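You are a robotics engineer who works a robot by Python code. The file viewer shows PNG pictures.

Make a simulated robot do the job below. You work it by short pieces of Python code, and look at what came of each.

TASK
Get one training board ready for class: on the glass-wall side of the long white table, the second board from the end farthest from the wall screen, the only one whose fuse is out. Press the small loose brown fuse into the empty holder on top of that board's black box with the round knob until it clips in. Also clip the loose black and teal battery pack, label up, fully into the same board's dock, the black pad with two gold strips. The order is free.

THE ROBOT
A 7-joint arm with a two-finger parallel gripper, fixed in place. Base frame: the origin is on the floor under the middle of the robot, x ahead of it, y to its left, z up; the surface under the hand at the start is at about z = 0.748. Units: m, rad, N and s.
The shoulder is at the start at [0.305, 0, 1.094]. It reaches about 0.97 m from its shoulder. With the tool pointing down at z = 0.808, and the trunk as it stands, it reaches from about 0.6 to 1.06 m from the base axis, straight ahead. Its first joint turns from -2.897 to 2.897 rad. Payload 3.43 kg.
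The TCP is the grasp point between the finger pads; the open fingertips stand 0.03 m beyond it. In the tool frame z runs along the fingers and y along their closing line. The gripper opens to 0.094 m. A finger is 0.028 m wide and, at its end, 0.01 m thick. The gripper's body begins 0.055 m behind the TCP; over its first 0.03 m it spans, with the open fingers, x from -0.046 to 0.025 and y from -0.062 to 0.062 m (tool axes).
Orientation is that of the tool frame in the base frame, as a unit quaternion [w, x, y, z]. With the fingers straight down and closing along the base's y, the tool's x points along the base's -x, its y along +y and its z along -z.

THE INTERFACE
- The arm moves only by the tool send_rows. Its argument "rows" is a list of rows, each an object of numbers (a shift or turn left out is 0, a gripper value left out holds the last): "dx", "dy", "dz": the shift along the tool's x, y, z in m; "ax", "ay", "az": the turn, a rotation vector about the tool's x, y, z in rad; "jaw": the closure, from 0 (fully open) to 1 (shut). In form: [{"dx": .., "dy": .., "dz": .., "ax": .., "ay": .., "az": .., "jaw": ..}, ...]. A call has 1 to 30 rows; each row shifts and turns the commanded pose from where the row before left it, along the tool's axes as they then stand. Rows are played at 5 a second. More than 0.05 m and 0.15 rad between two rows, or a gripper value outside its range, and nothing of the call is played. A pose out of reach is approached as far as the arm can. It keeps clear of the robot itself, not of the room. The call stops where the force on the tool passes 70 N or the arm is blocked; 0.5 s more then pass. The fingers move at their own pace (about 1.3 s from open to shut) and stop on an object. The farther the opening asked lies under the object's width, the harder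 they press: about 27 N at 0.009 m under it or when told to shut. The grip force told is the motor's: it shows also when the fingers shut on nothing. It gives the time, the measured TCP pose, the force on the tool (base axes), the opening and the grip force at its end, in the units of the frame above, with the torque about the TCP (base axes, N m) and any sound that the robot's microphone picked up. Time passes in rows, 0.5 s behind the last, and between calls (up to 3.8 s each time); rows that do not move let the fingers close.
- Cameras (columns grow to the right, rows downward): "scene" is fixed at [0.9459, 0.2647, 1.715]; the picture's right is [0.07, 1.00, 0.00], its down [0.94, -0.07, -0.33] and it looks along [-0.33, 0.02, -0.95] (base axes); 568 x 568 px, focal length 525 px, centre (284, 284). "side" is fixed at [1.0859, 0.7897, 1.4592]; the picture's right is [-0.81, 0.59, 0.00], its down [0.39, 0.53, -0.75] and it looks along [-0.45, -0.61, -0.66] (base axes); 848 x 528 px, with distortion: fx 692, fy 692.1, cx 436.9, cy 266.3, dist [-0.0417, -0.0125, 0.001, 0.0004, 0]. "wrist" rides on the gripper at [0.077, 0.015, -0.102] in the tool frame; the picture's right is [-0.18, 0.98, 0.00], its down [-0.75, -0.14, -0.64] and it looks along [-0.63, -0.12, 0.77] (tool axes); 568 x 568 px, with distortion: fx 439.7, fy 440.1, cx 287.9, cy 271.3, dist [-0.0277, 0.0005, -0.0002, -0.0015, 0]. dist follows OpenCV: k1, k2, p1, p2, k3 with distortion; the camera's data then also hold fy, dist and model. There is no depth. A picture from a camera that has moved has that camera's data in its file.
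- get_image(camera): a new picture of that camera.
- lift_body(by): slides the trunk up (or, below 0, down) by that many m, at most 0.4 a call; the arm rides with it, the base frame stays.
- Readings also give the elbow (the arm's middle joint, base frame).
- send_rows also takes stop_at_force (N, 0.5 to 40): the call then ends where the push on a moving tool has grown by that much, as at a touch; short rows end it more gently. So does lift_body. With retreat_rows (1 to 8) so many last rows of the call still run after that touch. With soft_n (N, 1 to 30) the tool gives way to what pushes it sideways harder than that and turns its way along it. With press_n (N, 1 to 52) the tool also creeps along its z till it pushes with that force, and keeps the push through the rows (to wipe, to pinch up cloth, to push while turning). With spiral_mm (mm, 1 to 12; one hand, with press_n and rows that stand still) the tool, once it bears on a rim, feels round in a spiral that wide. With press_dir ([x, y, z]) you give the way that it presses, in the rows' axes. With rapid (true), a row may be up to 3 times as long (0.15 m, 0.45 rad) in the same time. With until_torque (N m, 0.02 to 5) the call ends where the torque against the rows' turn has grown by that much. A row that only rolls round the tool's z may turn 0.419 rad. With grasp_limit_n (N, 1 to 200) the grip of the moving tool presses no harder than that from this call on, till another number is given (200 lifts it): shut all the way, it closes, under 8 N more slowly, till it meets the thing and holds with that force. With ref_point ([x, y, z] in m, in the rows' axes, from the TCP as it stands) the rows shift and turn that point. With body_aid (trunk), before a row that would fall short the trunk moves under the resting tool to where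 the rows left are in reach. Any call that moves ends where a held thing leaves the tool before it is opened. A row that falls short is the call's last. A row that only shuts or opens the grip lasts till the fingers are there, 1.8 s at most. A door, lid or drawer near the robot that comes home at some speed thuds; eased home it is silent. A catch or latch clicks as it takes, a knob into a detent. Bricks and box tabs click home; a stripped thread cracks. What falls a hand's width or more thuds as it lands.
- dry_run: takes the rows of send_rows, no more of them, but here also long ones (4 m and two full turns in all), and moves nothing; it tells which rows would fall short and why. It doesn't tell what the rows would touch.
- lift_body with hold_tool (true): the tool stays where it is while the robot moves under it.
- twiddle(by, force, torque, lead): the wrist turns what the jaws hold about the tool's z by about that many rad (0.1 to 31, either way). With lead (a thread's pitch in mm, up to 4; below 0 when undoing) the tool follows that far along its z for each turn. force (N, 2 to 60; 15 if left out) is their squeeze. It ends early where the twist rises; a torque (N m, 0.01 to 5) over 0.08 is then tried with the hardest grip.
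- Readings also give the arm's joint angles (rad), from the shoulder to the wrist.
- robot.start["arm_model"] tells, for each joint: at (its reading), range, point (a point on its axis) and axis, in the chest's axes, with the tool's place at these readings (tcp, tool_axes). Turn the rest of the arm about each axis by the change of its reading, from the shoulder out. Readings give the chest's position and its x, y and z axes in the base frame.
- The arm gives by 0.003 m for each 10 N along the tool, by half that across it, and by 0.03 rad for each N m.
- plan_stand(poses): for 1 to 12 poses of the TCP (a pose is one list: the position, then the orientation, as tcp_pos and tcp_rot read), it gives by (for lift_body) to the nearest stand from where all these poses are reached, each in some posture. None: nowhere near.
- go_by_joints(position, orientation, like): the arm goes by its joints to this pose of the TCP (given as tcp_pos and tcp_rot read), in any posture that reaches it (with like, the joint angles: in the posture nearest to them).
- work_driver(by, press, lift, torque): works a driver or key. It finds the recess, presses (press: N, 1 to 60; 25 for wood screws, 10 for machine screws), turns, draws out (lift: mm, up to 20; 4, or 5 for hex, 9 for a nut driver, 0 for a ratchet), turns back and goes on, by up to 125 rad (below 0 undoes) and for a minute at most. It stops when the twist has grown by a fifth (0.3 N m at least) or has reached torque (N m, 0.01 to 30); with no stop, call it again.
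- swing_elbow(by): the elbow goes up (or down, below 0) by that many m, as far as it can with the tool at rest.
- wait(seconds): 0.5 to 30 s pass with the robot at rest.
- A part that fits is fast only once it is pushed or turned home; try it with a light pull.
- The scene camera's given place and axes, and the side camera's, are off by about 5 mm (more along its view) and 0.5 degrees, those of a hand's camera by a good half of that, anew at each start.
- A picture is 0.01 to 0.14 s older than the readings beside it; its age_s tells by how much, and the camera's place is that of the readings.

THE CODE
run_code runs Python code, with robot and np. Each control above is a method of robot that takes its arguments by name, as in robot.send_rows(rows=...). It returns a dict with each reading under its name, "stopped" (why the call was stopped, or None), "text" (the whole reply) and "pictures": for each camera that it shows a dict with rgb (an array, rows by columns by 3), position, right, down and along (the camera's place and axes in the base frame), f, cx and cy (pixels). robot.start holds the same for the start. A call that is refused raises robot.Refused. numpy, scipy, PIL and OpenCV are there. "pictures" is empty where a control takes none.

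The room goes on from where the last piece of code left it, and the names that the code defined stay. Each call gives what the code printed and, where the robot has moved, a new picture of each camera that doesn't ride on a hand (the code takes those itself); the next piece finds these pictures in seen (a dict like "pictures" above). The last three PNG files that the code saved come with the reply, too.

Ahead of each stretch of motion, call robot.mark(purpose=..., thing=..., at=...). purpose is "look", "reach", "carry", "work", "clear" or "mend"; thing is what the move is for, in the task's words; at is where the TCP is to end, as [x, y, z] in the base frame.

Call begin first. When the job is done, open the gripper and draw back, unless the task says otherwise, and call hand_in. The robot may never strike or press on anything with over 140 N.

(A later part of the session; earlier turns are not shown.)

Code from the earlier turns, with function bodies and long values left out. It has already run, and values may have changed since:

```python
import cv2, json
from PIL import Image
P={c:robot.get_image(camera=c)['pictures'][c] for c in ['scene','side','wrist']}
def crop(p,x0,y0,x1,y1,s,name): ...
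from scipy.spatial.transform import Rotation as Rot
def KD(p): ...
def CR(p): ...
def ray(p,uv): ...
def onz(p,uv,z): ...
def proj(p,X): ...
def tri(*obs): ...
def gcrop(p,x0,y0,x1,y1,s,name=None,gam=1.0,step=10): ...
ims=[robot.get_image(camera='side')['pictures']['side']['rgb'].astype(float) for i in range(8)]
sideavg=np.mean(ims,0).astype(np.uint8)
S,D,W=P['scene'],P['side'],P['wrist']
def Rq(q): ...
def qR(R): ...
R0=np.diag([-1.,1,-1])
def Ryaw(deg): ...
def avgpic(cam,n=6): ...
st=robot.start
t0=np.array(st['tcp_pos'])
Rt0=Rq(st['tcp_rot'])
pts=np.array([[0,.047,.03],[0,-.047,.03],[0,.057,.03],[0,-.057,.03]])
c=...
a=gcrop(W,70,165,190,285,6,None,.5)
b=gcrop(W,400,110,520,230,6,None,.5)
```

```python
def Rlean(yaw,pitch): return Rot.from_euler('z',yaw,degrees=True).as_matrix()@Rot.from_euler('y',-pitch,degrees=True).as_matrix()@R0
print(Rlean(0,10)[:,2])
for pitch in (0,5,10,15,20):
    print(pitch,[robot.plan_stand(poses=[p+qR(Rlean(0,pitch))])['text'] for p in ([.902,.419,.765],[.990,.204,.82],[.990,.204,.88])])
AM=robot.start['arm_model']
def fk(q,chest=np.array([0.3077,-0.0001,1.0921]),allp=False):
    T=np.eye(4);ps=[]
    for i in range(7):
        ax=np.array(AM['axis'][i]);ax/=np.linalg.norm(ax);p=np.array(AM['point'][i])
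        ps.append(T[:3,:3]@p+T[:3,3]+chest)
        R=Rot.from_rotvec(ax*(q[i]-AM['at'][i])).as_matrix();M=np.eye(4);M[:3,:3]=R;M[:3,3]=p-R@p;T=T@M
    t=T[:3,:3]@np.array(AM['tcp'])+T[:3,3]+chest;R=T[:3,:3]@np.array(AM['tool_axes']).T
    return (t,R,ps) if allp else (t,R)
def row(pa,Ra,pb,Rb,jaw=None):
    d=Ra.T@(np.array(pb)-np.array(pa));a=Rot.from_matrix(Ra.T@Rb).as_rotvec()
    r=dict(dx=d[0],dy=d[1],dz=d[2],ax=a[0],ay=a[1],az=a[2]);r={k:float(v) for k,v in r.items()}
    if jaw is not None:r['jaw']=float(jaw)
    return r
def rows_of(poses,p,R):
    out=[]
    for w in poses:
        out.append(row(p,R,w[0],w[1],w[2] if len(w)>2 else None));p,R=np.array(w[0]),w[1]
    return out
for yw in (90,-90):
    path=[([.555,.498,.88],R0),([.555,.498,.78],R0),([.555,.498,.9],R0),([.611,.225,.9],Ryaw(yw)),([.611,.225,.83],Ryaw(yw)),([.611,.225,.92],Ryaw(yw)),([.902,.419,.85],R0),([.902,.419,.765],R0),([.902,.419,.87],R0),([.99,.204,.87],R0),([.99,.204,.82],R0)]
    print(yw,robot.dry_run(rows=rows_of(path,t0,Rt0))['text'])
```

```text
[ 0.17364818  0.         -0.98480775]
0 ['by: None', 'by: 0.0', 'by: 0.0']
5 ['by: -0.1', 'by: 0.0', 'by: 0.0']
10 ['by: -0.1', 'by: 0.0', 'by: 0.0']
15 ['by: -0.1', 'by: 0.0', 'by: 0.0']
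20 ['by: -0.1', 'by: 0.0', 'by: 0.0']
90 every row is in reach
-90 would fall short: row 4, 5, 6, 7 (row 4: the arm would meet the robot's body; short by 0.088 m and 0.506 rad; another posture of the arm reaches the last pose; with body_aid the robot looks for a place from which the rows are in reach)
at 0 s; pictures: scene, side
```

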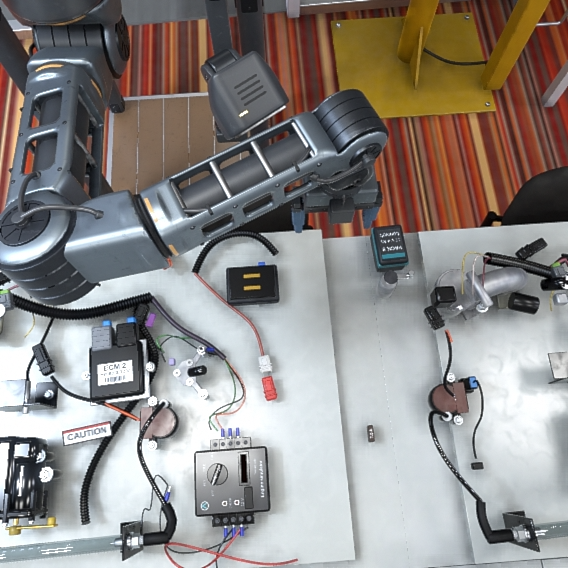

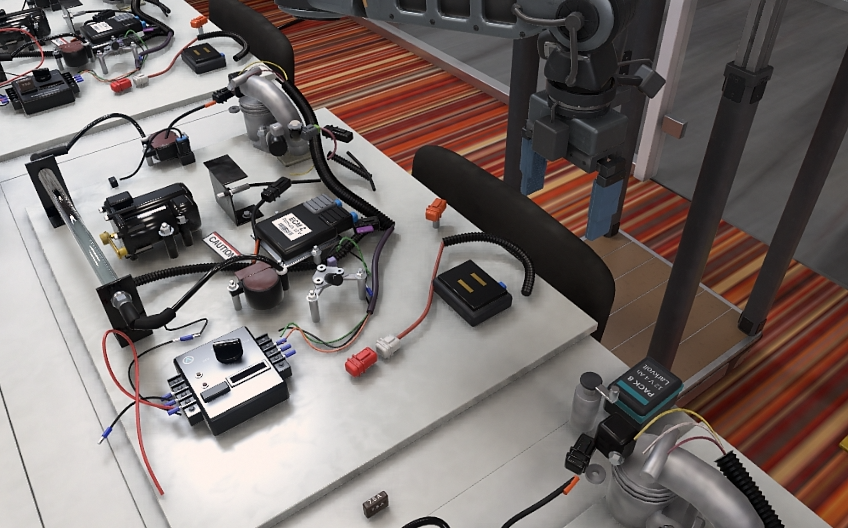

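```python
from scipy.optimize import least_squares
W['tp']=t0;W['tR']=Rt0;W['cam']='wrist';S['cam']='scene';D['cam']='side'
CAL={c:np.zeros(6) for c in ['scene','side','wrist']}
def cal(p,C=None):
    x=(C or CAL)[p['cam']];R=CR(p);q=dict(p);q['position']=np.array(p['position'])+R@x[:3]
    R2=R@Rot.from_rotvec(x[3:]).as_matrix();q['right'],q['down'],q['along']=R2.T;return q
OBS={
'gold1':[(S,(251.3,275.1)),(D,(478.3,278.9)),(W,(104,90.6))],
'gold2':[(S,(251.7,287.2)),(D,(465.1,285.5)),(W,(117.6,121.5))],
'fuse':[(S,(370.6,433.0)),(D,(374.6,498.8)),(W,(382.0,311))],
'block':[(S,(248.4,497.3)),(D,(214,389.6))],
'window':[(S,(243.5,468)),(D,(247.7,372))],
'teal':[(S,(393,255.3)),(D,(632.5,392.2))],
'post':[(S,(390.5,276.5)),(D,(590.6,380)),(W,(470,100.2))],
'pin':[(S,(411,272.3)),(D,(614.6,388.5)),(W,(533.5,100.5))],
'logo':[(S,(204.4,505.3)),(D,(187.7,359.4))],
'led1':[(S,(224.1,503)),(D,(198.2,374))],
'led2':[(S,(236.3,502.1)),(D,(204.3,384))],
'blue':[(S,(261.2,263.6)),(D,(501.8,284.5)),(W,(117.8,42))],
}
FING=[(W,t0,Rt0,(1,-1),(136.7,186.5)),(W,t0,Rt0,(-1,-1),(165.2,248)),(W,t0,Rt0,(1,1),(421.2,136.2)),(W,t0,Rt0,(-1,1),(421.2,211)),
(D,t0,Rt0,(-1,-1),(526.3,195.8)),(D,t0,Rt0,(1,-1),(542.8,187.5)),(D,t0,Rt0,(-1,1),(585,236.5)),(S,t0,Rt0,(-1,-1),(301.3,232.3)),(S,t0,Rt0,(-1,1),(363.3,228.2))]
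def BA(verbose=True):
    names=list(OBS);X0=np.concatenate([tri(*OBS[n])[0] for n in names])
    def res(v,show=False):
        C=dict(scene=v[:6],side=v[6:12],wrist=v[12:18]);w,hy,hz=v[18:21];X=v[21:].reshape(-1,3);r=[]
        r+=list(v[:6]/[.005,.005,.008,.009,.009,.009])+list(v[6:12]/[.005,.005,.008,.009,.009,.009])+list(v[12:18]/[.003,.003,.004,.005,.005,.005])
        r+=[(w-.013)/.002,(hy-.047)/.0005,(hz-.03)/.001]
        cc={}
        def g(p):
            if id(p) not in cc: cc[id(p)]=cal(p,C)
            return cc[id(p)]
        for n,x in zip(names,X):
            e=[proj(g(p),x)[0]-uv for p,uv in OBS[n]]
            for (p,uv),ee in zip(OBS[n],e): r+=list(ee/(.8 if p['cam']=='wrist' else .4))
            if show:print(n,x.round(4),np.round(e,1).tolist())
        for p,t,R,s,uv in FING:
            e=proj(g(p),t+R@np.array([s[0]*w,s[1]*hy,hz]))[0]-uv;r+=list(e/.8)
            if show:print('fing',p['cam'],e.round(1))
        return np.array(r)
    s=least_squares(res,np.r_[np.zeros(18),.013,.047,.03,X0],x_scale=.001)
    if verbose:res(s.x,True)
    print(s.x[:21].round(4),s.cost)
    CAL.update(scene=s.x[:6],side=s.x[6:12],wrist=s.x[12:18])
    return dict(zip(names,s.x[21:].reshape(-1,3)))
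PT=BA()
```

```text
gold1 [0.5973 0.2252 0.7877] [[-0.0, 0.2], [0.1, -0.1], [0.0, -0.1]]
gold2 [0.6212 0.225  0.7874] [[0.1, 0.1], [0.0, -0.0], [-0.1, -0.0]]
fuse [0.8969 0.419  0.7604] [[-0.1, -0.2], [0.0, 0.1], [-0.1, 0.5]]
block [0.9861 0.2024 0.7969] [[-0.0, 0.2], [0.2, -0.0]]
window [0.9403 0.196  0.7918] [[-0.0, 0.1], [0.1, -0.0]]
teal [0.5761 0.4977 0.7901] [[0.1, -0.2], [-0.1, 0.0]]
post [0.635  0.4763 0.8342] [[-0.0, 0.2], [0.2, -0.1], [-0.1, 0.0]]
pin [0.6349 0.5092 0.8514] [[-0.2, -0.2], [-0.0, 0.1], [0.2, 0.1]]
logo [0.9934 0.1296 0.7892] [[-0.0, 0.1], [0.1, -0.0]]
led1 [0.9919 0.162  0.7908] [[0.0, -0.0], [-0.0, 0.0]]
led2 [0.9918 0.182  0.7912] [[0.0, -0.1], [-0.1, 0.0]]
blue [0.5699 0.2452 0.7768] [[0.1, -0.3], [-0.3, -0.0], [0.3, -0.2]]
fing wrist [-0.2 -0.3]
fing wrist [0.3 1.2]
fing wrist [0.1 0.5]
fing wrist [-0.3 -1.4]
fing side [-0.2 -0.3]
fing side [0.6 0.1]
fing side [-0.3  0. ]
fing scene [0.5 0. ]
fing scene [0.2 0.1]
[ 0.0017 -0.0001 -0.0043  0.0064 -0.0042 -0.0018  0.0023  0.0022  0.0083
  0.0054 -0.0021 -0.0043  0.002  -0.0015  0.0001 -0.0032  0.0017 -0.0014
  0.0136  0.0473  0.0298] 8.675623531542666
at 0 s; pictures: none, as the robot has not moved
```

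```python
def ortho(p,cx,cy,z,half=.06,n=600,gam=.6,tick=.01):
    # rows: +x downward, cols: +y rightward
    g=(np.arange(n)+.5)/n*2*half-half
    X,Y=np.meshgrid(cx+g,cy+g,indexing='ij')
    uv=proj(cal(p),np.c_[X.ravel(),Y.ravel(),np.full(n*n,z)]).reshape(n,n,2).astype(np.float32)
    c=cv2.remap(p['rgb'],uv[...,0],uv[...,1],cv2.INTER_CUBIC);c=(255*(c/255.)**gam).astype(np.uint8)
    k=int(half/tick)
    for i in range(-k,k+1):
        u=int((i*tick+half)/(2*half)*n)
        cv2.putText(c,'%d'%round((cy+i*tick)*1000),(u-12,14),0,.38,(255,0,255),1);cv2.putText(c,'%d'%round((cx+i*tick)*1000),(2,u+4),0,.38,(255,0,255),1)
        for j in range(-k,k+1):
            v=int((j*tick+half)/(2*half)*n);cv2.circle(c,(u,v),1,(255,0,0),-1)
    return c
def save(name,*ims): Image.fromarray(np.hstack(ims)).save(name)
S['rgb']=avgpic('scene')['rgb'];D['rgb']=sideavg
save('a.png',ortho(S,.555,.498,.790),ortho(D,.555,.498,.790))
save('b.png',*[ortho(p,.61,.225,.787) for p in (S,D,W)])
save('c.png',ortho(S,.555,.498,.735),ortho(D,.555,.498,.735))
```

```text
at 0 s; pictures: a.png, b.png, c.png
```

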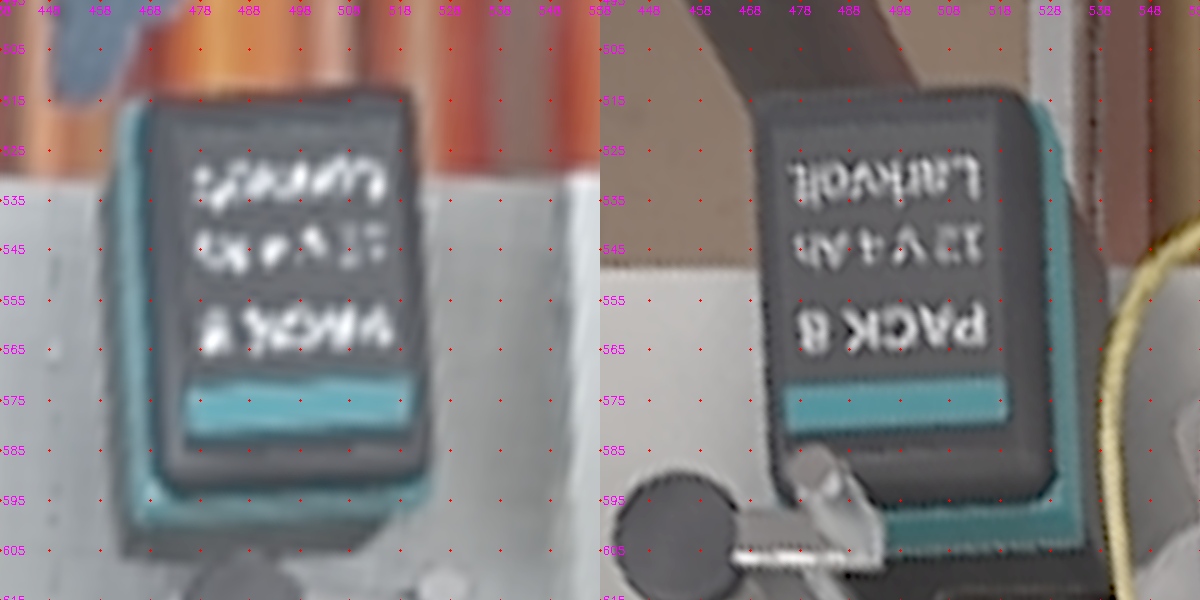

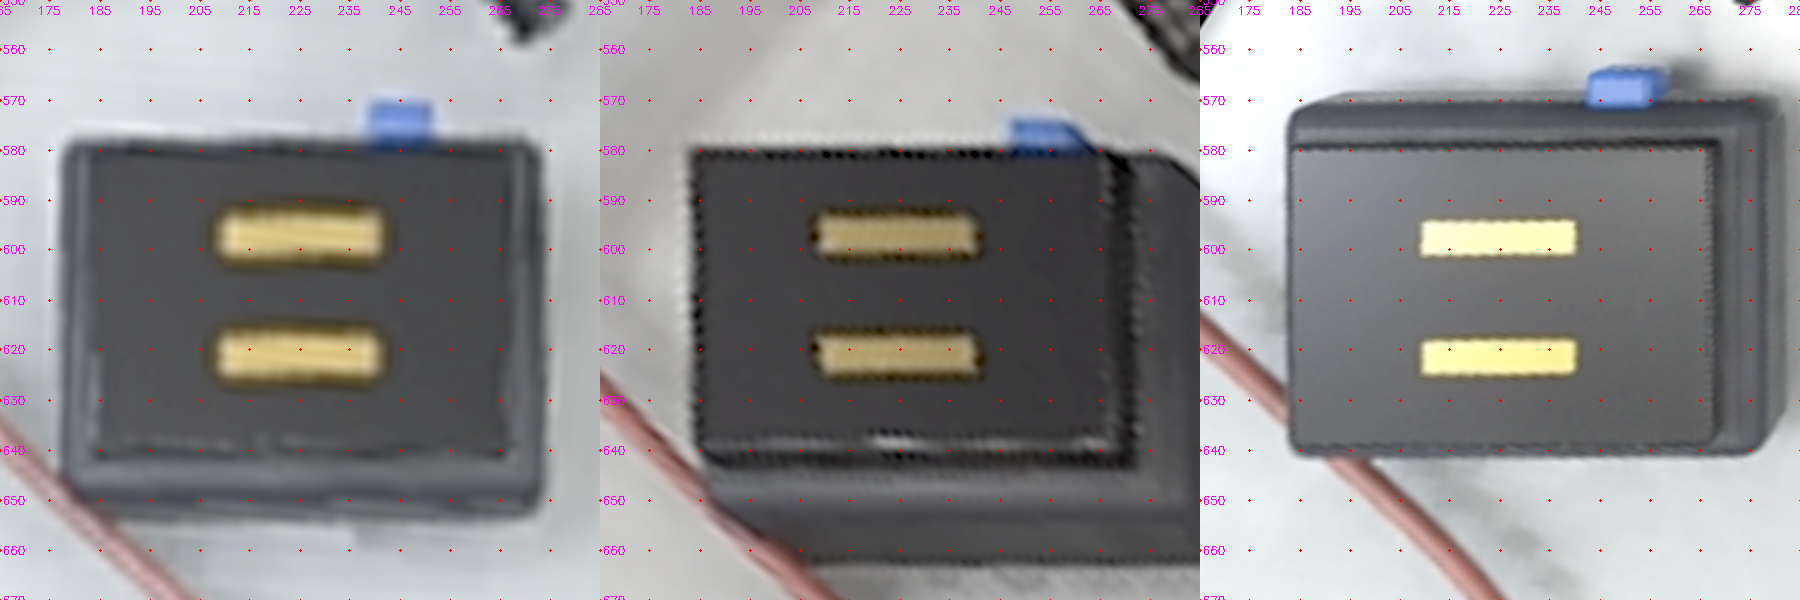

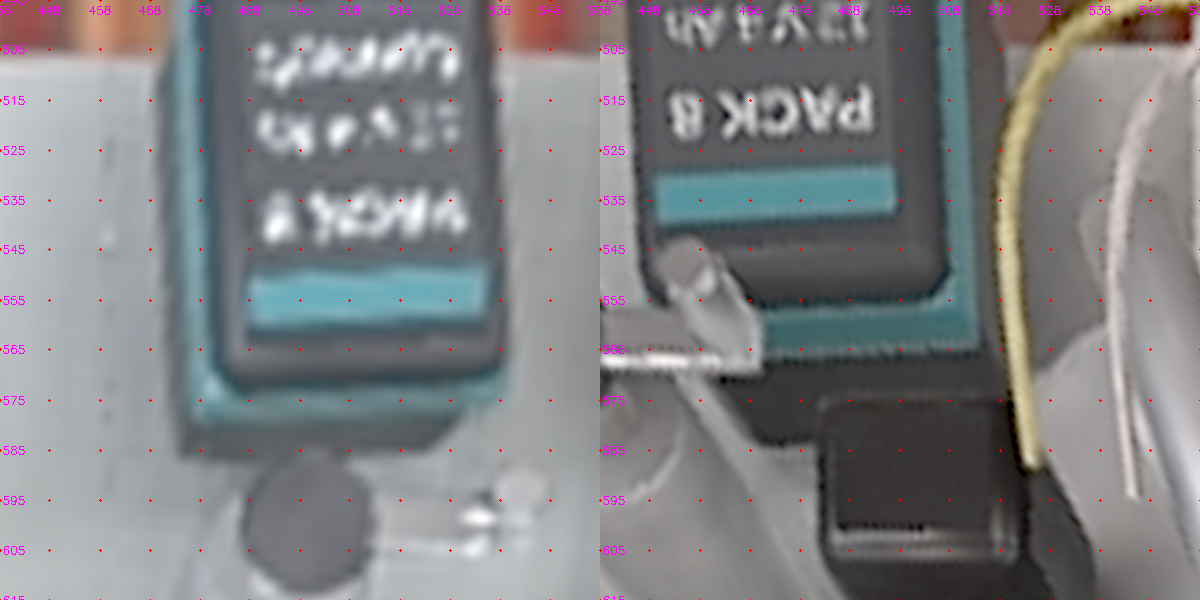

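```python
from scipy.spatial.transform import Slerp
ST=dict(p=t0.copy(),R=Rt0.copy(),jaw=0.,last=robot.start)
def show(r):
    print({k:r.get(k) for k in ['stopped','time','tcp_pos','tcp_rot','contact_force','moment','grip_width','gripper_force','elbow']})
def meas():
    r=ST['last'];return np.array(r['tcp_pos']),Rq(r['tcp_rot'])
def send(poses,quiet=False,**kw):
    r=robot.send_rows(rows=rows_of(poses,ST['p'],ST['R']),**kw);ST['last']=r
    if r['stopped'] or 'press_n' in kw: ST['p'],ST['R']=meas()
    else: ST['p'],ST['R']=np.array(poses[-1][0],float),poses[-1][1]
    for w in poses:
        if len(w)>2 and w[2] is not None: ST['jaw']=w[2]
    if not quiet: print(r['text'])
    return r
def bez(ctrl,n=400):
    from math import comb
    c=np.array(ctrl,float);t=np.linspace(0,1,n)[:,None];k=len(c)-1
    return sum(comb(k,i)*t**i*(1-t)**(k-i)*c[i] for i in range(k+1))
def path(ctrl,R1=None,jaw=None,step=.04,astep=.13,rot=(0,1),nmin=3):
    pts=bez([ST['p']]+list(ctrl));s=np.r_[0,np.cumsum(np.linalg.norm(np.diff(pts,axis=0),axis=1))];s/=max(s[-1],1e-9)
    R1=ST['R'] if R1 is None else R1;sl=Slerp([0,1],Rot.from_matrix([ST['R'],R1]))
    for n in range(nmin,61):
        v=np.minimum(1,np.minimum(np.arange(n)+1,n-np.arange(n))/3.);u=np.cumsum(v)/v.sum()
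        out=[]
        for x in u:
            a=float(np.clip((x-rot[0])/(rot[1]-rot[0]),0,1))
            out.append((np.array([np.interp(x,s,pts[:,i]) for i in range(3)]),sl(a).as_matrix(),None if jaw is None else ST['jaw']+(jaw-ST['jaw'])*min(1,x*1.3)))
        rr=rows_of(out,ST['p'],ST['R'])
        if max(np.linalg.norm([r['dx'],r['dy'],r['dz']]) for r in rr)<=step and max(np.linalg.norm([r['ax'],r['ay'],r['az']]) for r in rr)<=astep:return out
def pic(cam,n=4):
    p=avgpic(cam,n);p['cam']=cam;p['tp'],p['tR']=meas();return p
robot.mark(purpose='reach',thing='battery pack',at=[.5495,.496,.785])
r=send(path([[.5495,.496,.96],[.5495,.496,.85]],Ryaw(2.4),jaw=.15))
W1=pic('wrist');Image.fromarray(W1['rgb']).save('w.png')
save('a.png',ortho(W1,.55,.496,.790,n=840))
```

```text
time: 2.9
tcp_pos: [0.5522, 0.4956, 0.8527]
tcp_rot: [0.002, -0.017, 1.0, 0.0]
contact_force: [0.0, 0.7, 0.6]
moment: [0.01, 0.03, 0.01]
grip_width: 0.0788
gripper_force: 0.1
joint angles: [-0.311, 1.585, -1.67, 1.738, 1.564, -1.473, 2.014]
elbow: [0.6757, 0.1604, 1.0957]
joints allow a turn about the tool's z of: [0.873, -4.887]
trunk travel left (down, up): [-0.209, 0.281]
chest position: [0.3062, 0.0003, 1.0917]
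chest axes: [[1.0, 0.0, -0.0015], [0.0, 1.0, -0.0009], [0.0015, 0.0009, 1.0]]
at 3 s; pictures: scene, side, w.png, a.png
```

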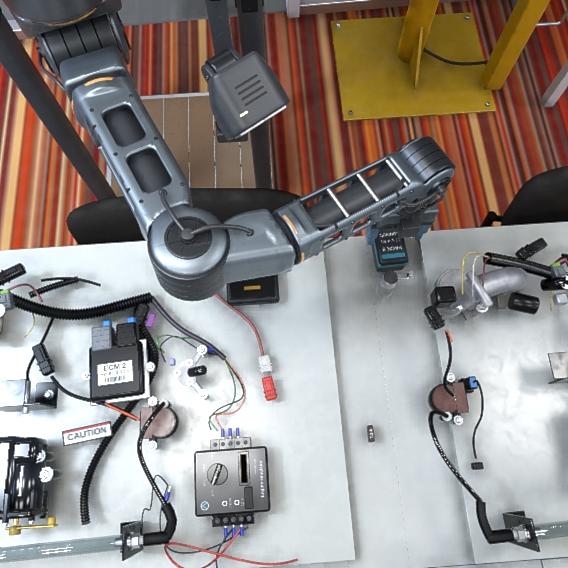

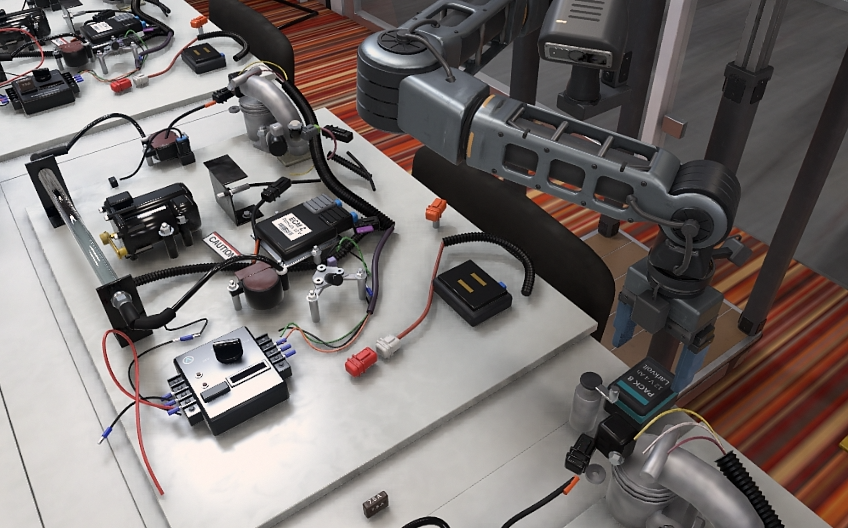

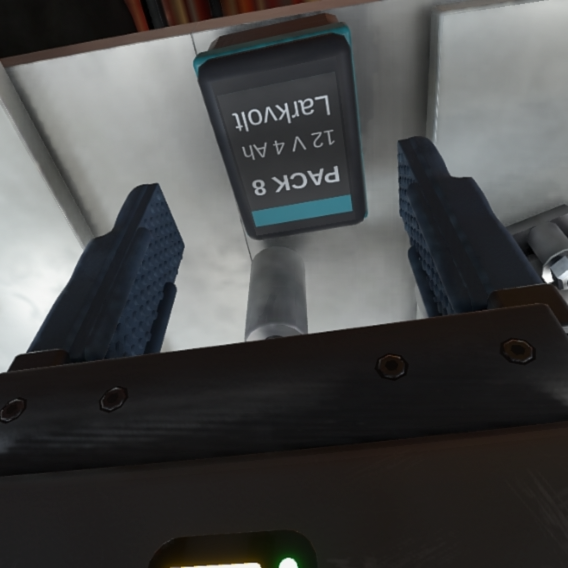

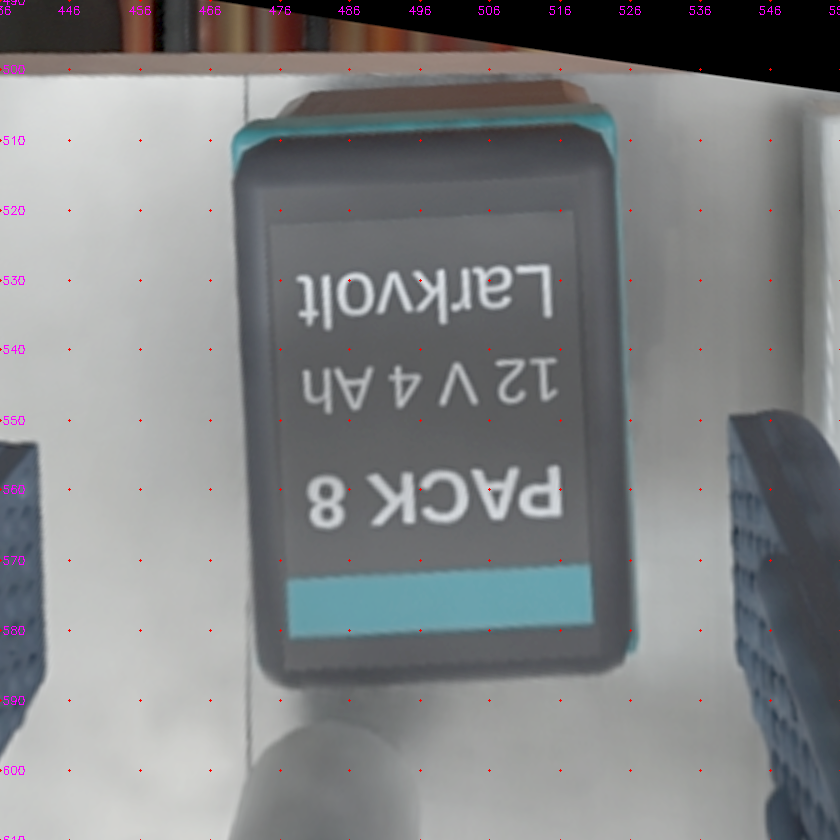

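```python
Rtc=Rt0.T@CR(W);ttc=Rt0.T@(W['position']-t0)
def toolof(p):
    R=CR(p)@Rtc.T;return p['position']-R@ttc,R
def ypr(R): return Rot.from_matrix(R@R0.T).as_euler('ZYX',degrees=True).round(2)
print(ttc,toolof(W1)[0],ypr(toolof(W1)[1]),ypr(meas()[1]))
W1b=pic('wrist');print(toolof(W1b)[0],ypr(toolof(W1b)[1]))
print(r['pictures'].keys())
gcrop(W1b,180,0,380,250,4,'a.png',.6)
```

```text
[ 0.0760775   0.01445198 -0.10304802] [0.54955482 0.49457744 0.85137105] [ 2.12 -0.16 -0.  ] [ 1.95 -0.23 -0.  ]
[0.54955482 0.49457744 0.85137105] [ 2.12 -0.16 -0.  ]
dict_keys([])
at 3 s; pictures: a.png
```

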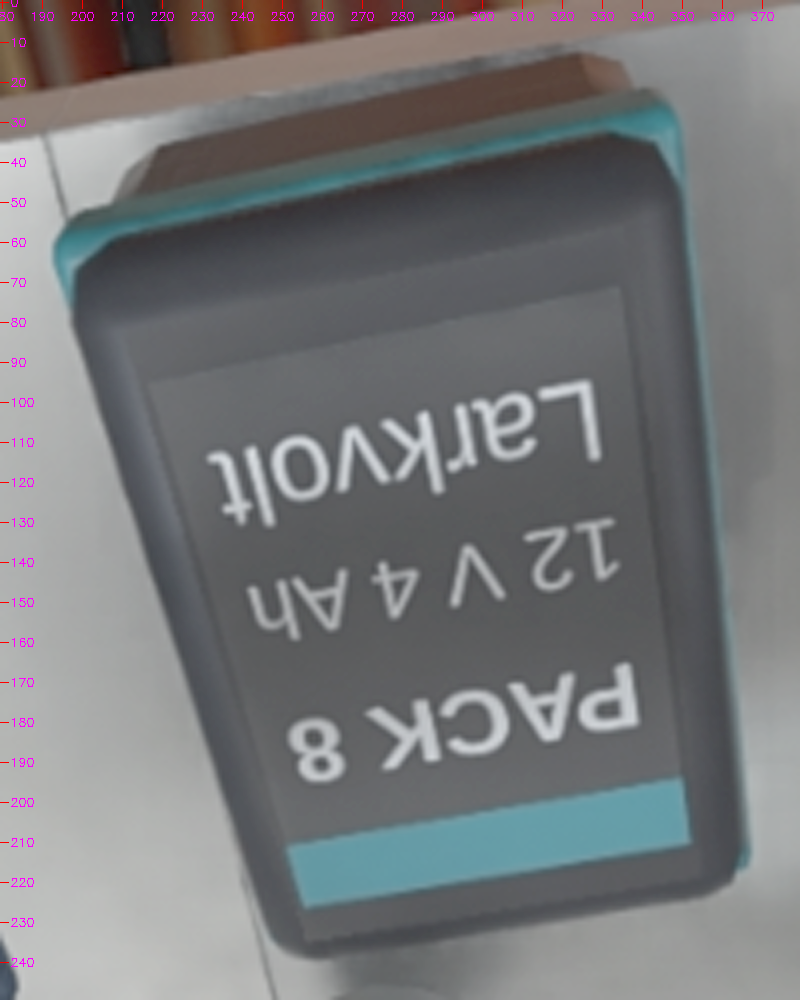

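```python
r=robot.wait(seconds=.5);ST['last']=r;print(r['text'])
W1b=pic('wrist');t,R=meas();print(W1b['position'],W1['position'],R.T@(W1b['position']-t),ypr(R),ypr(toolof(W1b)[1]))
print(R.T@CR(W1b),Rtc)
```

```text
time: 3.4
tcp_pos: [0.5522, 0.4957, 0.8526]
tcp_rot: [0.002, -0.017, 1.0, 0.0]
contact_force: [-0.4, 0.9, -0.3]
mean force: [-0.2, 0.17, 0.09]
moment: [0.01, -0.01, 0.0]
grip_width: 0.0788
gripper_force: 0.0
joint angles: [-0.311, 1.585, -1.67, 1.737, 1.564, -1.473, 2.014]
elbow: [0.6757, 0.1604, 1.0957]
trunk travel left (down, up): [-0.209, 0.281]
chest position: [0.3062, 0.0004, 1.0917]
chest axes: [[1.0, 0.0, -0.0015], [0.0, 1.0, -0.001], [0.0015, 0.001, 1.0]]
[0.4727 0.5063 0.9542] [0.4727 0.5062 0.9542] [ 0.07868685  0.01328918 -0.10191637] [ 1.95 -0.23 -0.  ] [ 2.12 -0.15 -0.01]
[[-1.84204006e-01 -7.52935168e-01 -6.31789140e-01]
 [ 9.82887958e-01 -1.40857918e-01 -1.18702608e-01]
 [ 3.82865601e-04 -6.42843433e-01  7.65997503e-01]] [[-1.87180321e-01 -7.51652801e-01 -6.32440981e-01]
 [ 9.82325570e-01 -1.43202814e-01 -1.20538077e-01]
 [ 3.54544664e-05 -6.43825303e-01  7.65172515e-01]]
at 3 s; pictures: scene, side
```

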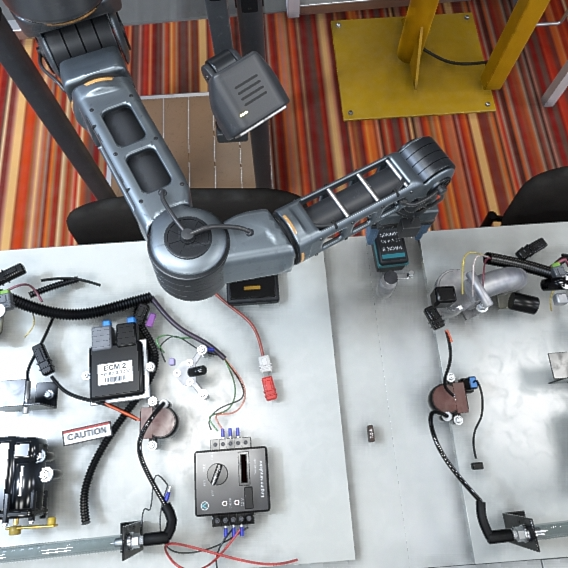

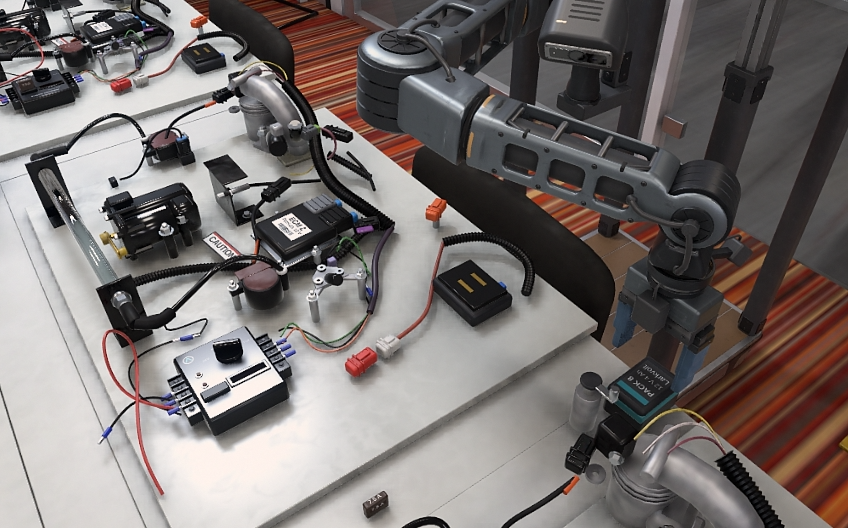

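```python
def meas(): return toolof(robot.get_image(camera='wrist')['pictures']['wrist'])
def sync(): ST['p'],ST['R']=meas()
def hold(n=1,jaw=None): return [(ST['p'].copy(),ST['R'],jaw)]*n
sync()
robot.mark(purpose='reach',thing='battery pack',at=[.5503,.4975,.785])
pp=path([[.5503,.4975,.835],[.5503,.4975,.785]],Ryaw(2.6),step=.02)
r=send(pp+[(pp[-1][0],pp[-1][1],None),(pp[-1][0],pp[-1][1],1.)])
W2=pic('wrist');Image.fromarray(W2['rgb']).save('w.png');print(W2['tp'],ypr(W2['tR']))
save('a.png',ortho(W2,.55,.496,.790,n=840))
```

```text
time: 6.3
tcp_pos: [0.5514, 0.4982, 0.7857]
tcp_rot: [0.0, -0.024, 1.0, -0.003]
contact_force: [-0.7, -1.2, 1.7]
mean force: [-0.36, 0.22, 0.51]
moment: [0.0, 0.06, -0.04]
grip_width: 0.0625
gripper_force: 27.0
joint angles: [-0.328, 1.492, -1.747, 1.689, 1.47, -1.408, 1.984]
elbow: [0.6699, 0.1655, 1.0561]
joints allow a turn about the tool's z of: [1.047, -4.887]
trunk travel left (down, up): [-0.209, 0.281]
chest position: [0.3051, 0.0008, 1.0922]
chest axes: [[1.0, 0.0, -0.0014], [0.0, 1.0, -0.0009], [0.0014, 0.0009, 1.0]]
[0.54871121 0.49694848 0.78253111] [ 3.    0.13 -0.22]
at 6 s; pictures: scene, side, w.png, a.png
```

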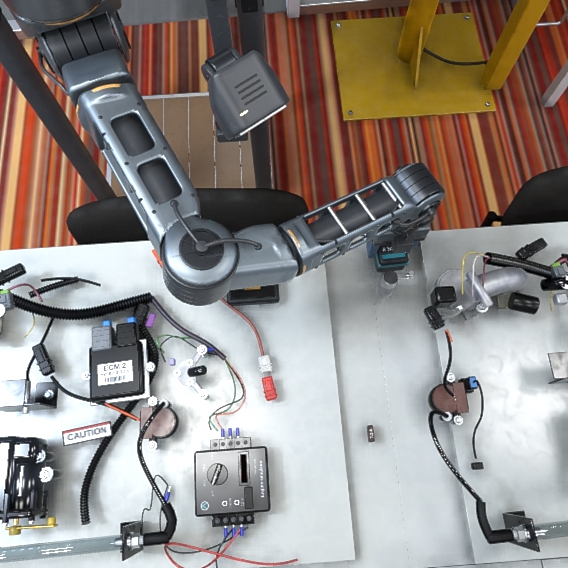

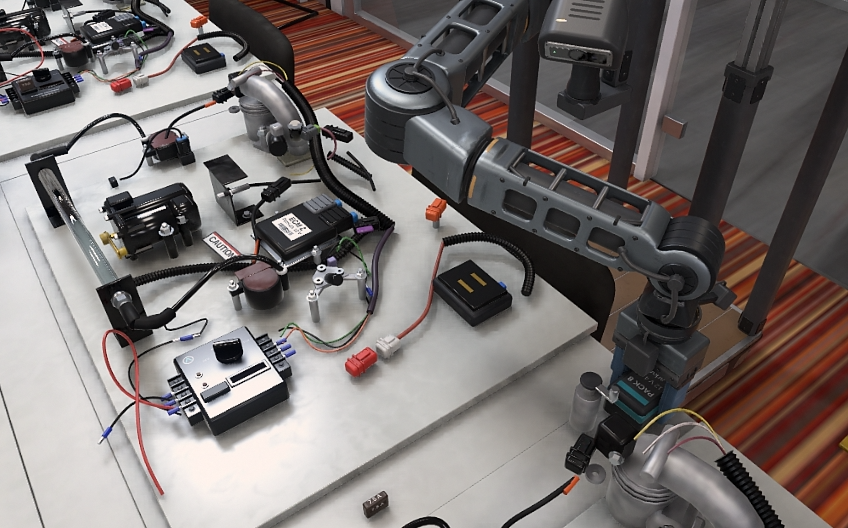

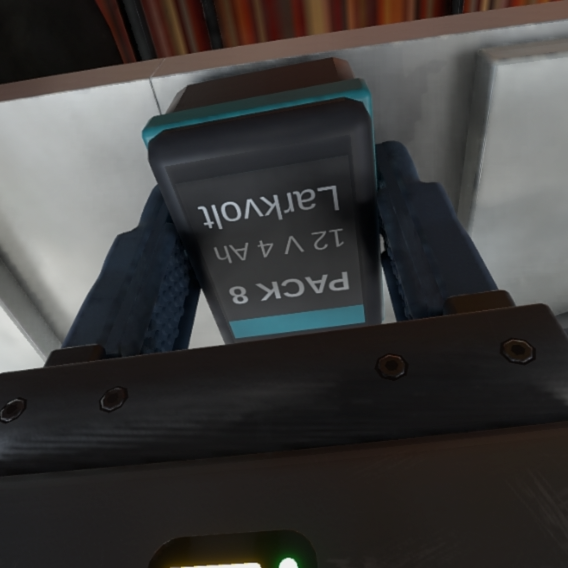

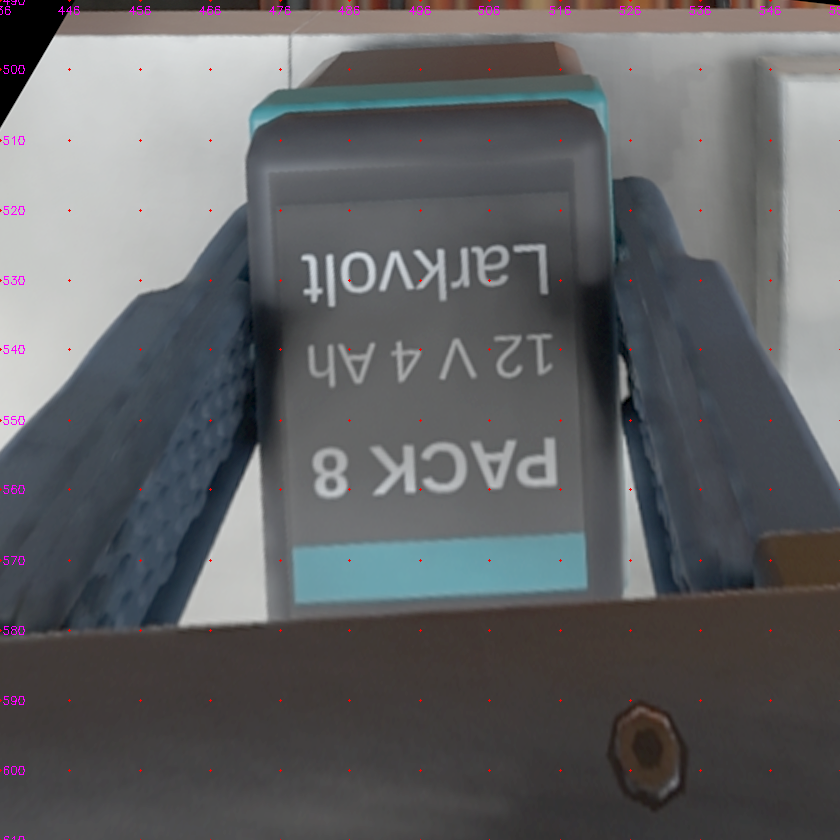

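```python
W['rd']=(t0,Rt0);W['cmd']=None
W1['rd']=(np.array([.5522,.4956,.8527]),Rq([.002,-.017,1,0]))
W2['rd']=(np.array(r['tcp_pos']),Rq(r['tcp_rot']))
def pic(cam,n=4):
    p=avgpic(cam,n);p['cam']=cam;p['tp'],p['tR']=meas();r=ST['last'];p['rd']=(np.array(r['tcp_pos']),Rq(r['tcp_rot']));p['cmd']=(ST['p'].copy(),ST['R'].copy());return p
pp=path([[.5503,.4975,.93],[.5503,.4975,.95],[.6093,.225,.95],[.6093,.225,.856]],Ryaw(90),rot=(.15,.92),astep=.145)
print(len(pp));print(np.array([np.r_[w[0],ypr(w[1])[0]] for w in pp]).round(3))
d=robot.dry_run(rows=rows_of(pp,ST['p'],ST['R']))['text'];print(d)
if d.startswith('every row'):
    robot.mark(purpose='carry',thing='battery pack',at=[.6093,.225,.838])
    r=send(pp)
    W3=pic('wrist');S3=pic('scene');D3=pic('side');Image.fromarray(W3['rgb']).save('w.png');print(W3['tp'],ypr(W3['tR']))
    gcrop(D3,410,190,550,340,6,'a.png',.6)
```

```text
16
[[ 0.55   0.497  0.795  2.6  ]
 [ 0.55   0.497  0.815  2.6  ]
 [ 0.551  0.496  0.844  2.6  ]
 [ 0.552  0.49   0.873  9.9  ]
 [ 0.555  0.477  0.899 18.   ]
 [ 0.56   0.454  0.917 26.11 ]
 [ 0.566  0.426  0.926 34.22 ]
 [ 0.572  0.398  0.93  42.33 ]
 [ 0.578  0.369  0.931 50.43 ]
 [ 0.584  0.34   0.928 58.54 ]
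 [ 0.591  0.311  0.923 66.65 ]
 [ 0.597  0.283  0.914 74.76 ]
 [ 0.602  0.257  0.902 82.87 ]
 [ 0.607  0.235  0.883 90.   ]
 [ 0.609  0.226  0.866 90.   ]
 [ 0.609  0.225  0.856 90.   ]]
every row is in reach
time: 10.5
tcp_pos: [0.6077, 0.2272, 0.855]
tcp_rot: [-0.001, 0.707, -0.707, 0.0]
contact_force: [-0.2, 0.2, -3.7]
moment: [-0.03, -0.05, 0.02]
grip_width: 0.0625
gripper_force: 27.2
joint angles: [0.405, 1.539, -1.646, 2.318, 1.492, -1.536, 0.344]
elbow: [0.6894, -0.1203, 1.0786]
joints allow a turn about the tool's z of: [2.618, -3.316]
trunk travel left (down, up): [-0.209, 0.281]
chest position: [0.3062, 0.0009, 1.0925]
chest axes: [[1.0, 0.0, -0.0016], [0.0, 1.0, -0.0003], [0.0016, 0.0003, 1.0]]
[0.60786667 0.22510856 0.8539353 ] [ 9.028e+01  2.000e-02 -5.000e-02]
at 11 s; pictures: scene, side, w.png, a.png
```

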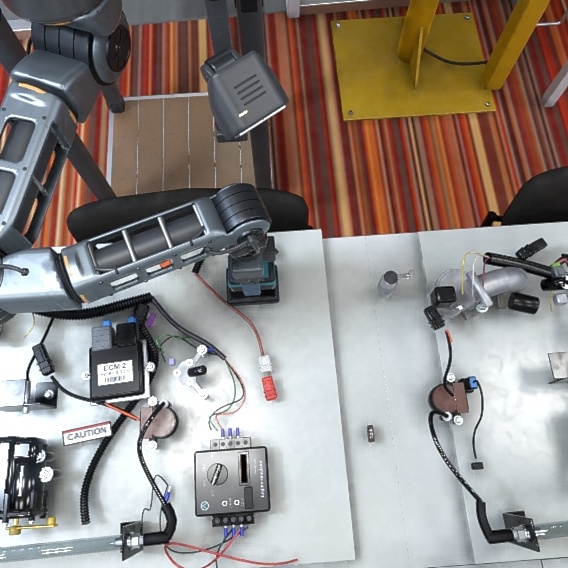

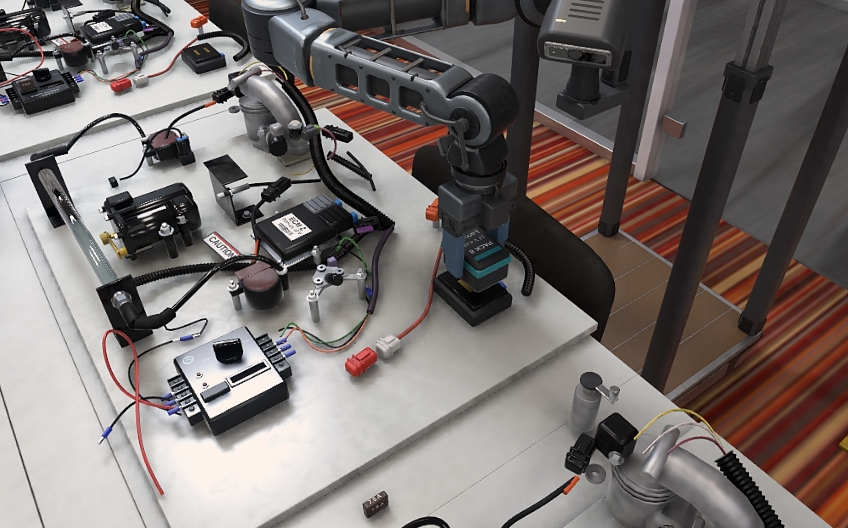

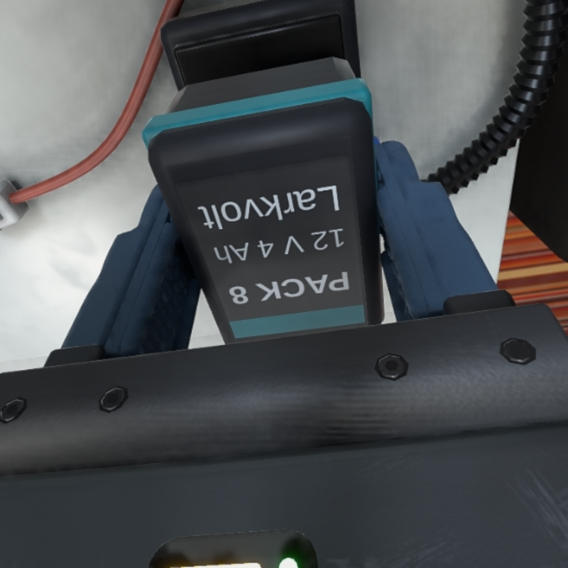

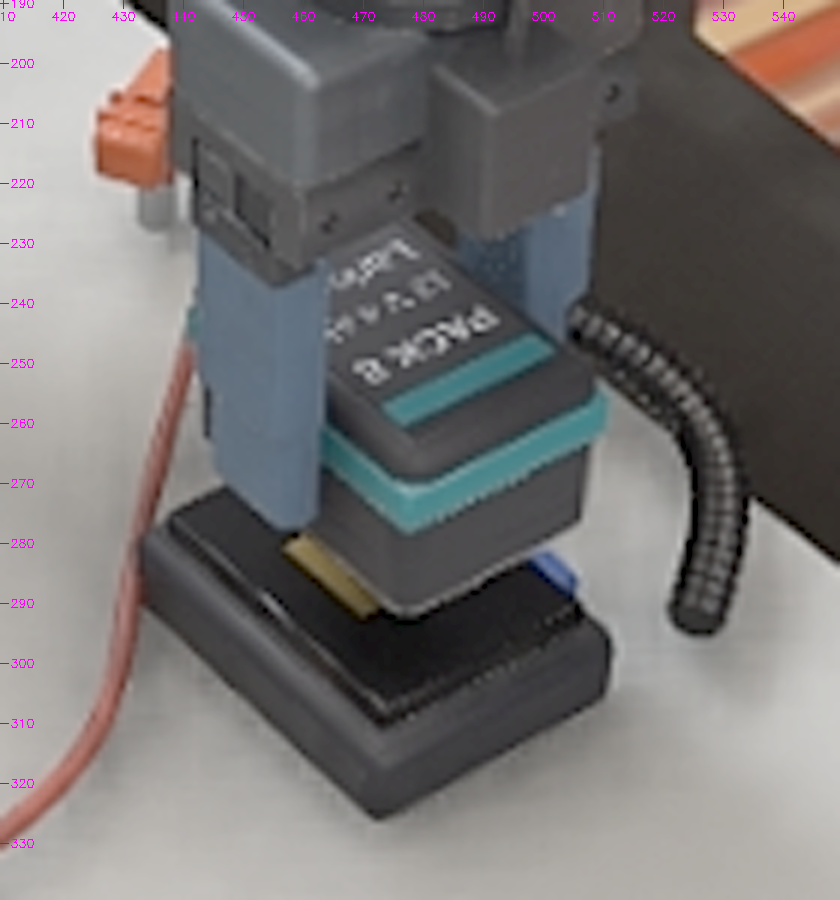

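```python
save('a.png',ortho(S3,.61,.225,.860),ortho(D3,.61,.225,.860),ortho(W3,.61,.225,.860))
save('b.png',ortho(W3,.61,.225,.787,gam=.45,n=840),ortho(W,.61,.225,.787,n=840))
```

```text
at 11 s; pictures: a.png, b.png
```

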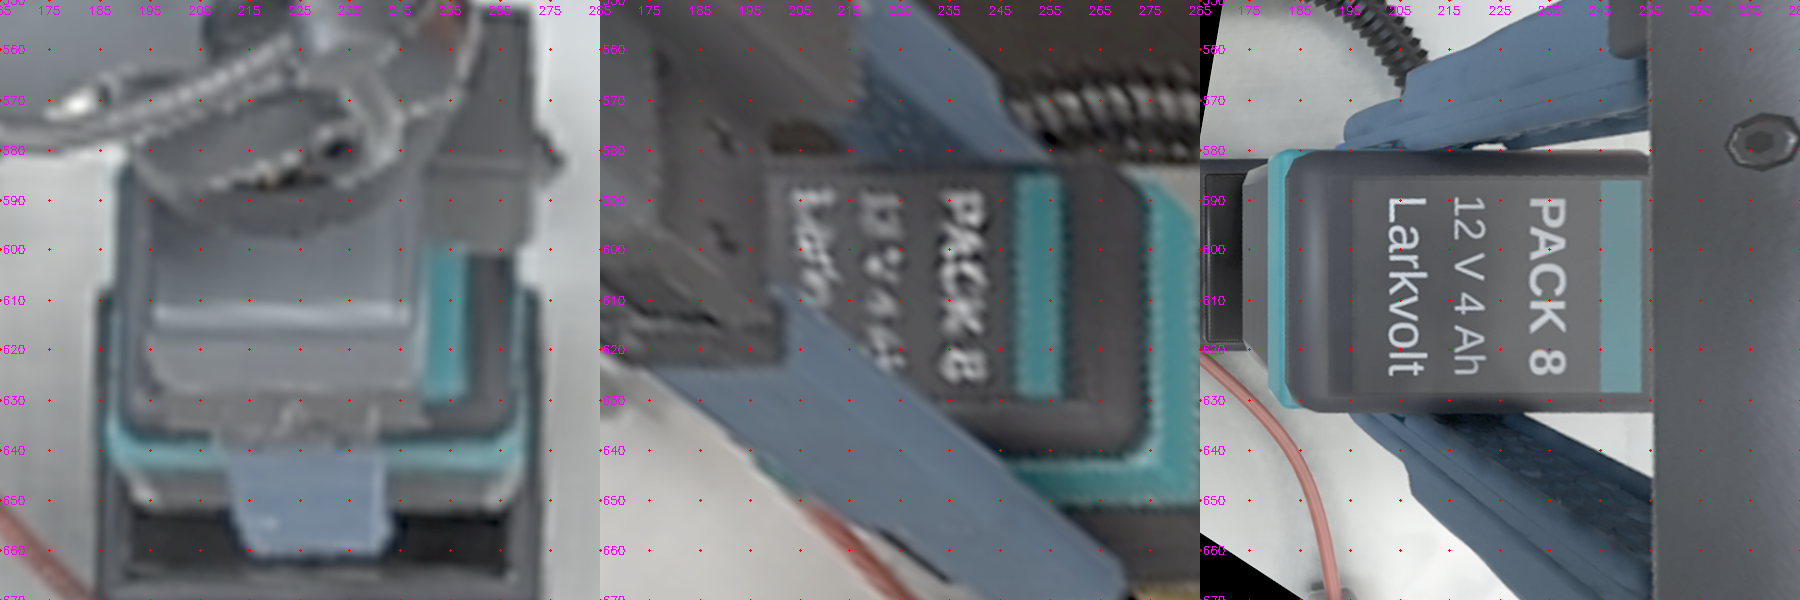

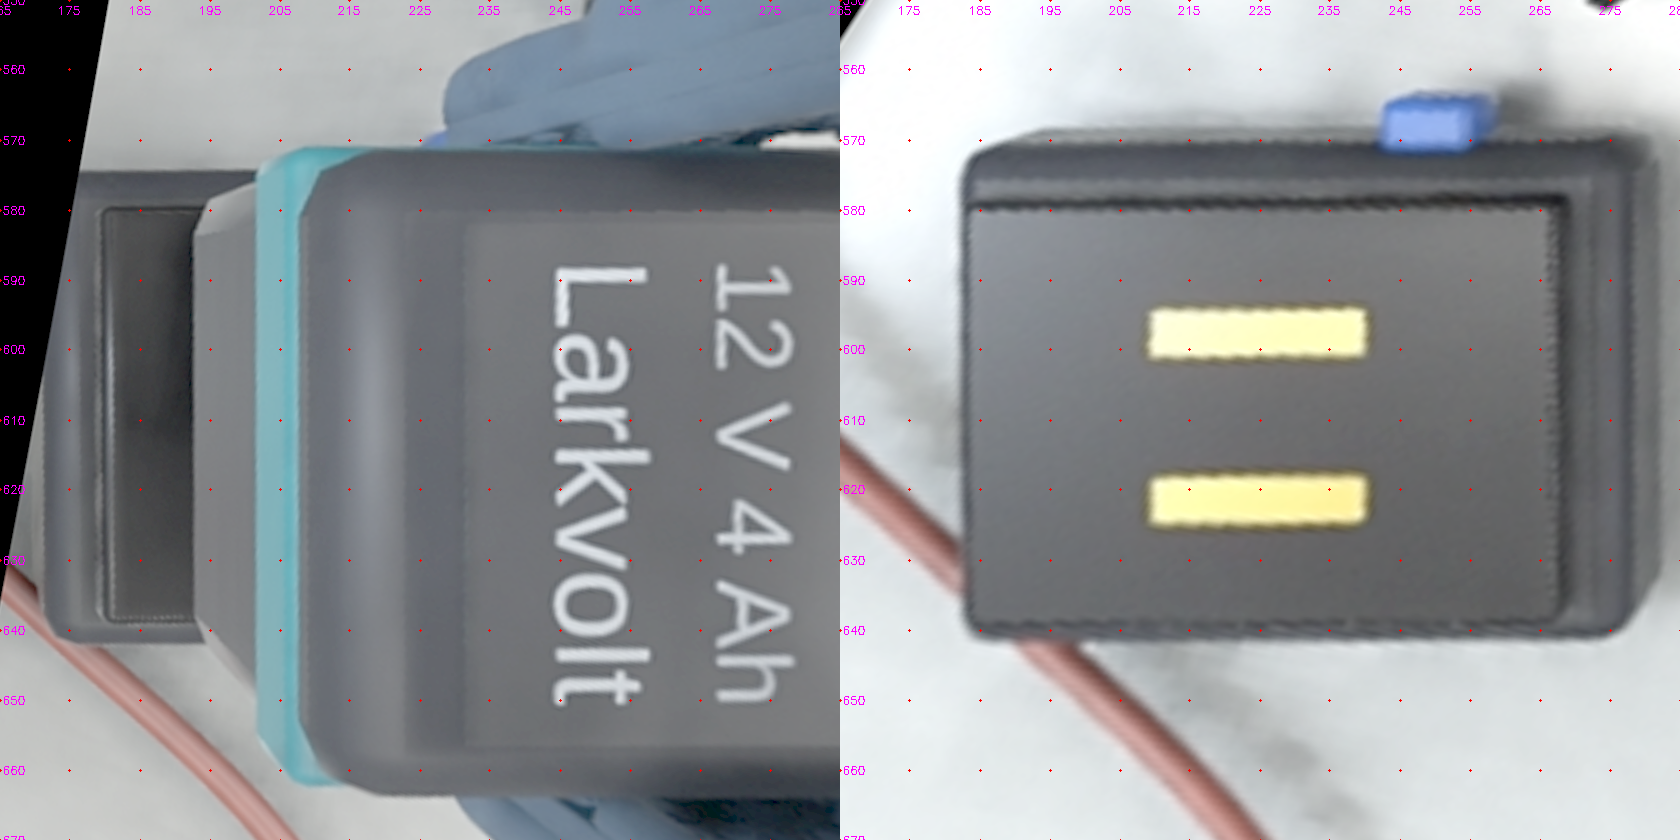

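```python
sync();p=ST['p']+[.002,-.0029,0]
robot.mark(purpose='carry',thing='battery pack',at=[p[0],p[1],.835])
pp=[(ST['p']+[.0013,-.002,-.004],ST['R'])]+[(p+[0,0,-d],ST['R']) for d in (.008,.012,.014,.016,.018,.020,.022,.024,.026)]
r=send(pp,stop_at_force=7)
W4=pic('wrist');D4=pic('side');print(W4['tp'],ypr(W4['tR']))
Image.fromarray((255*(W4['rgb']/255)**.6).astype(np.uint8)).save('w.png');gcrop(D4,410,190,550,340,6,'a.png',.6)
```

```text
time: 13.1
tcp_pos: [0.6106, 0.223, 0.8341]
tcp_rot: [0.0, 0.708, -0.707, -0.001]
contact_force: [-5.8, 0.9, -6.1]
moment: [-0.12, -0.5, -0.14]
grip_width: 0.0625
gripper_force: 26.6
joint angles: [0.417, 1.504, -1.695, 2.309, 1.436, -1.522, 0.328]
elbow: [0.688, -0.1272, 1.0613]
joints allow a turn about the tool's z of: [2.793, -3.316]
trunk travel left (down, up): [-0.209, 0.281]
chest position: [0.306, 0.0009, 1.0924]
chest axes: [[1.0, 0.0, -0.0015], [0.0, 1.0, -0.0003], [0.0015, 0.0003, 1.0]]
heard: snap
stopped in row 10: the force on the tool changed by as much as was asked; the commanded pose now lies on the row's line, as far along as the tool got
[0.61133774 0.22230205 0.83249928] [9.027e+01 2.000e-02 9.000e-02]
at 13 s; pictures: scene, side, w.png, a.png
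```

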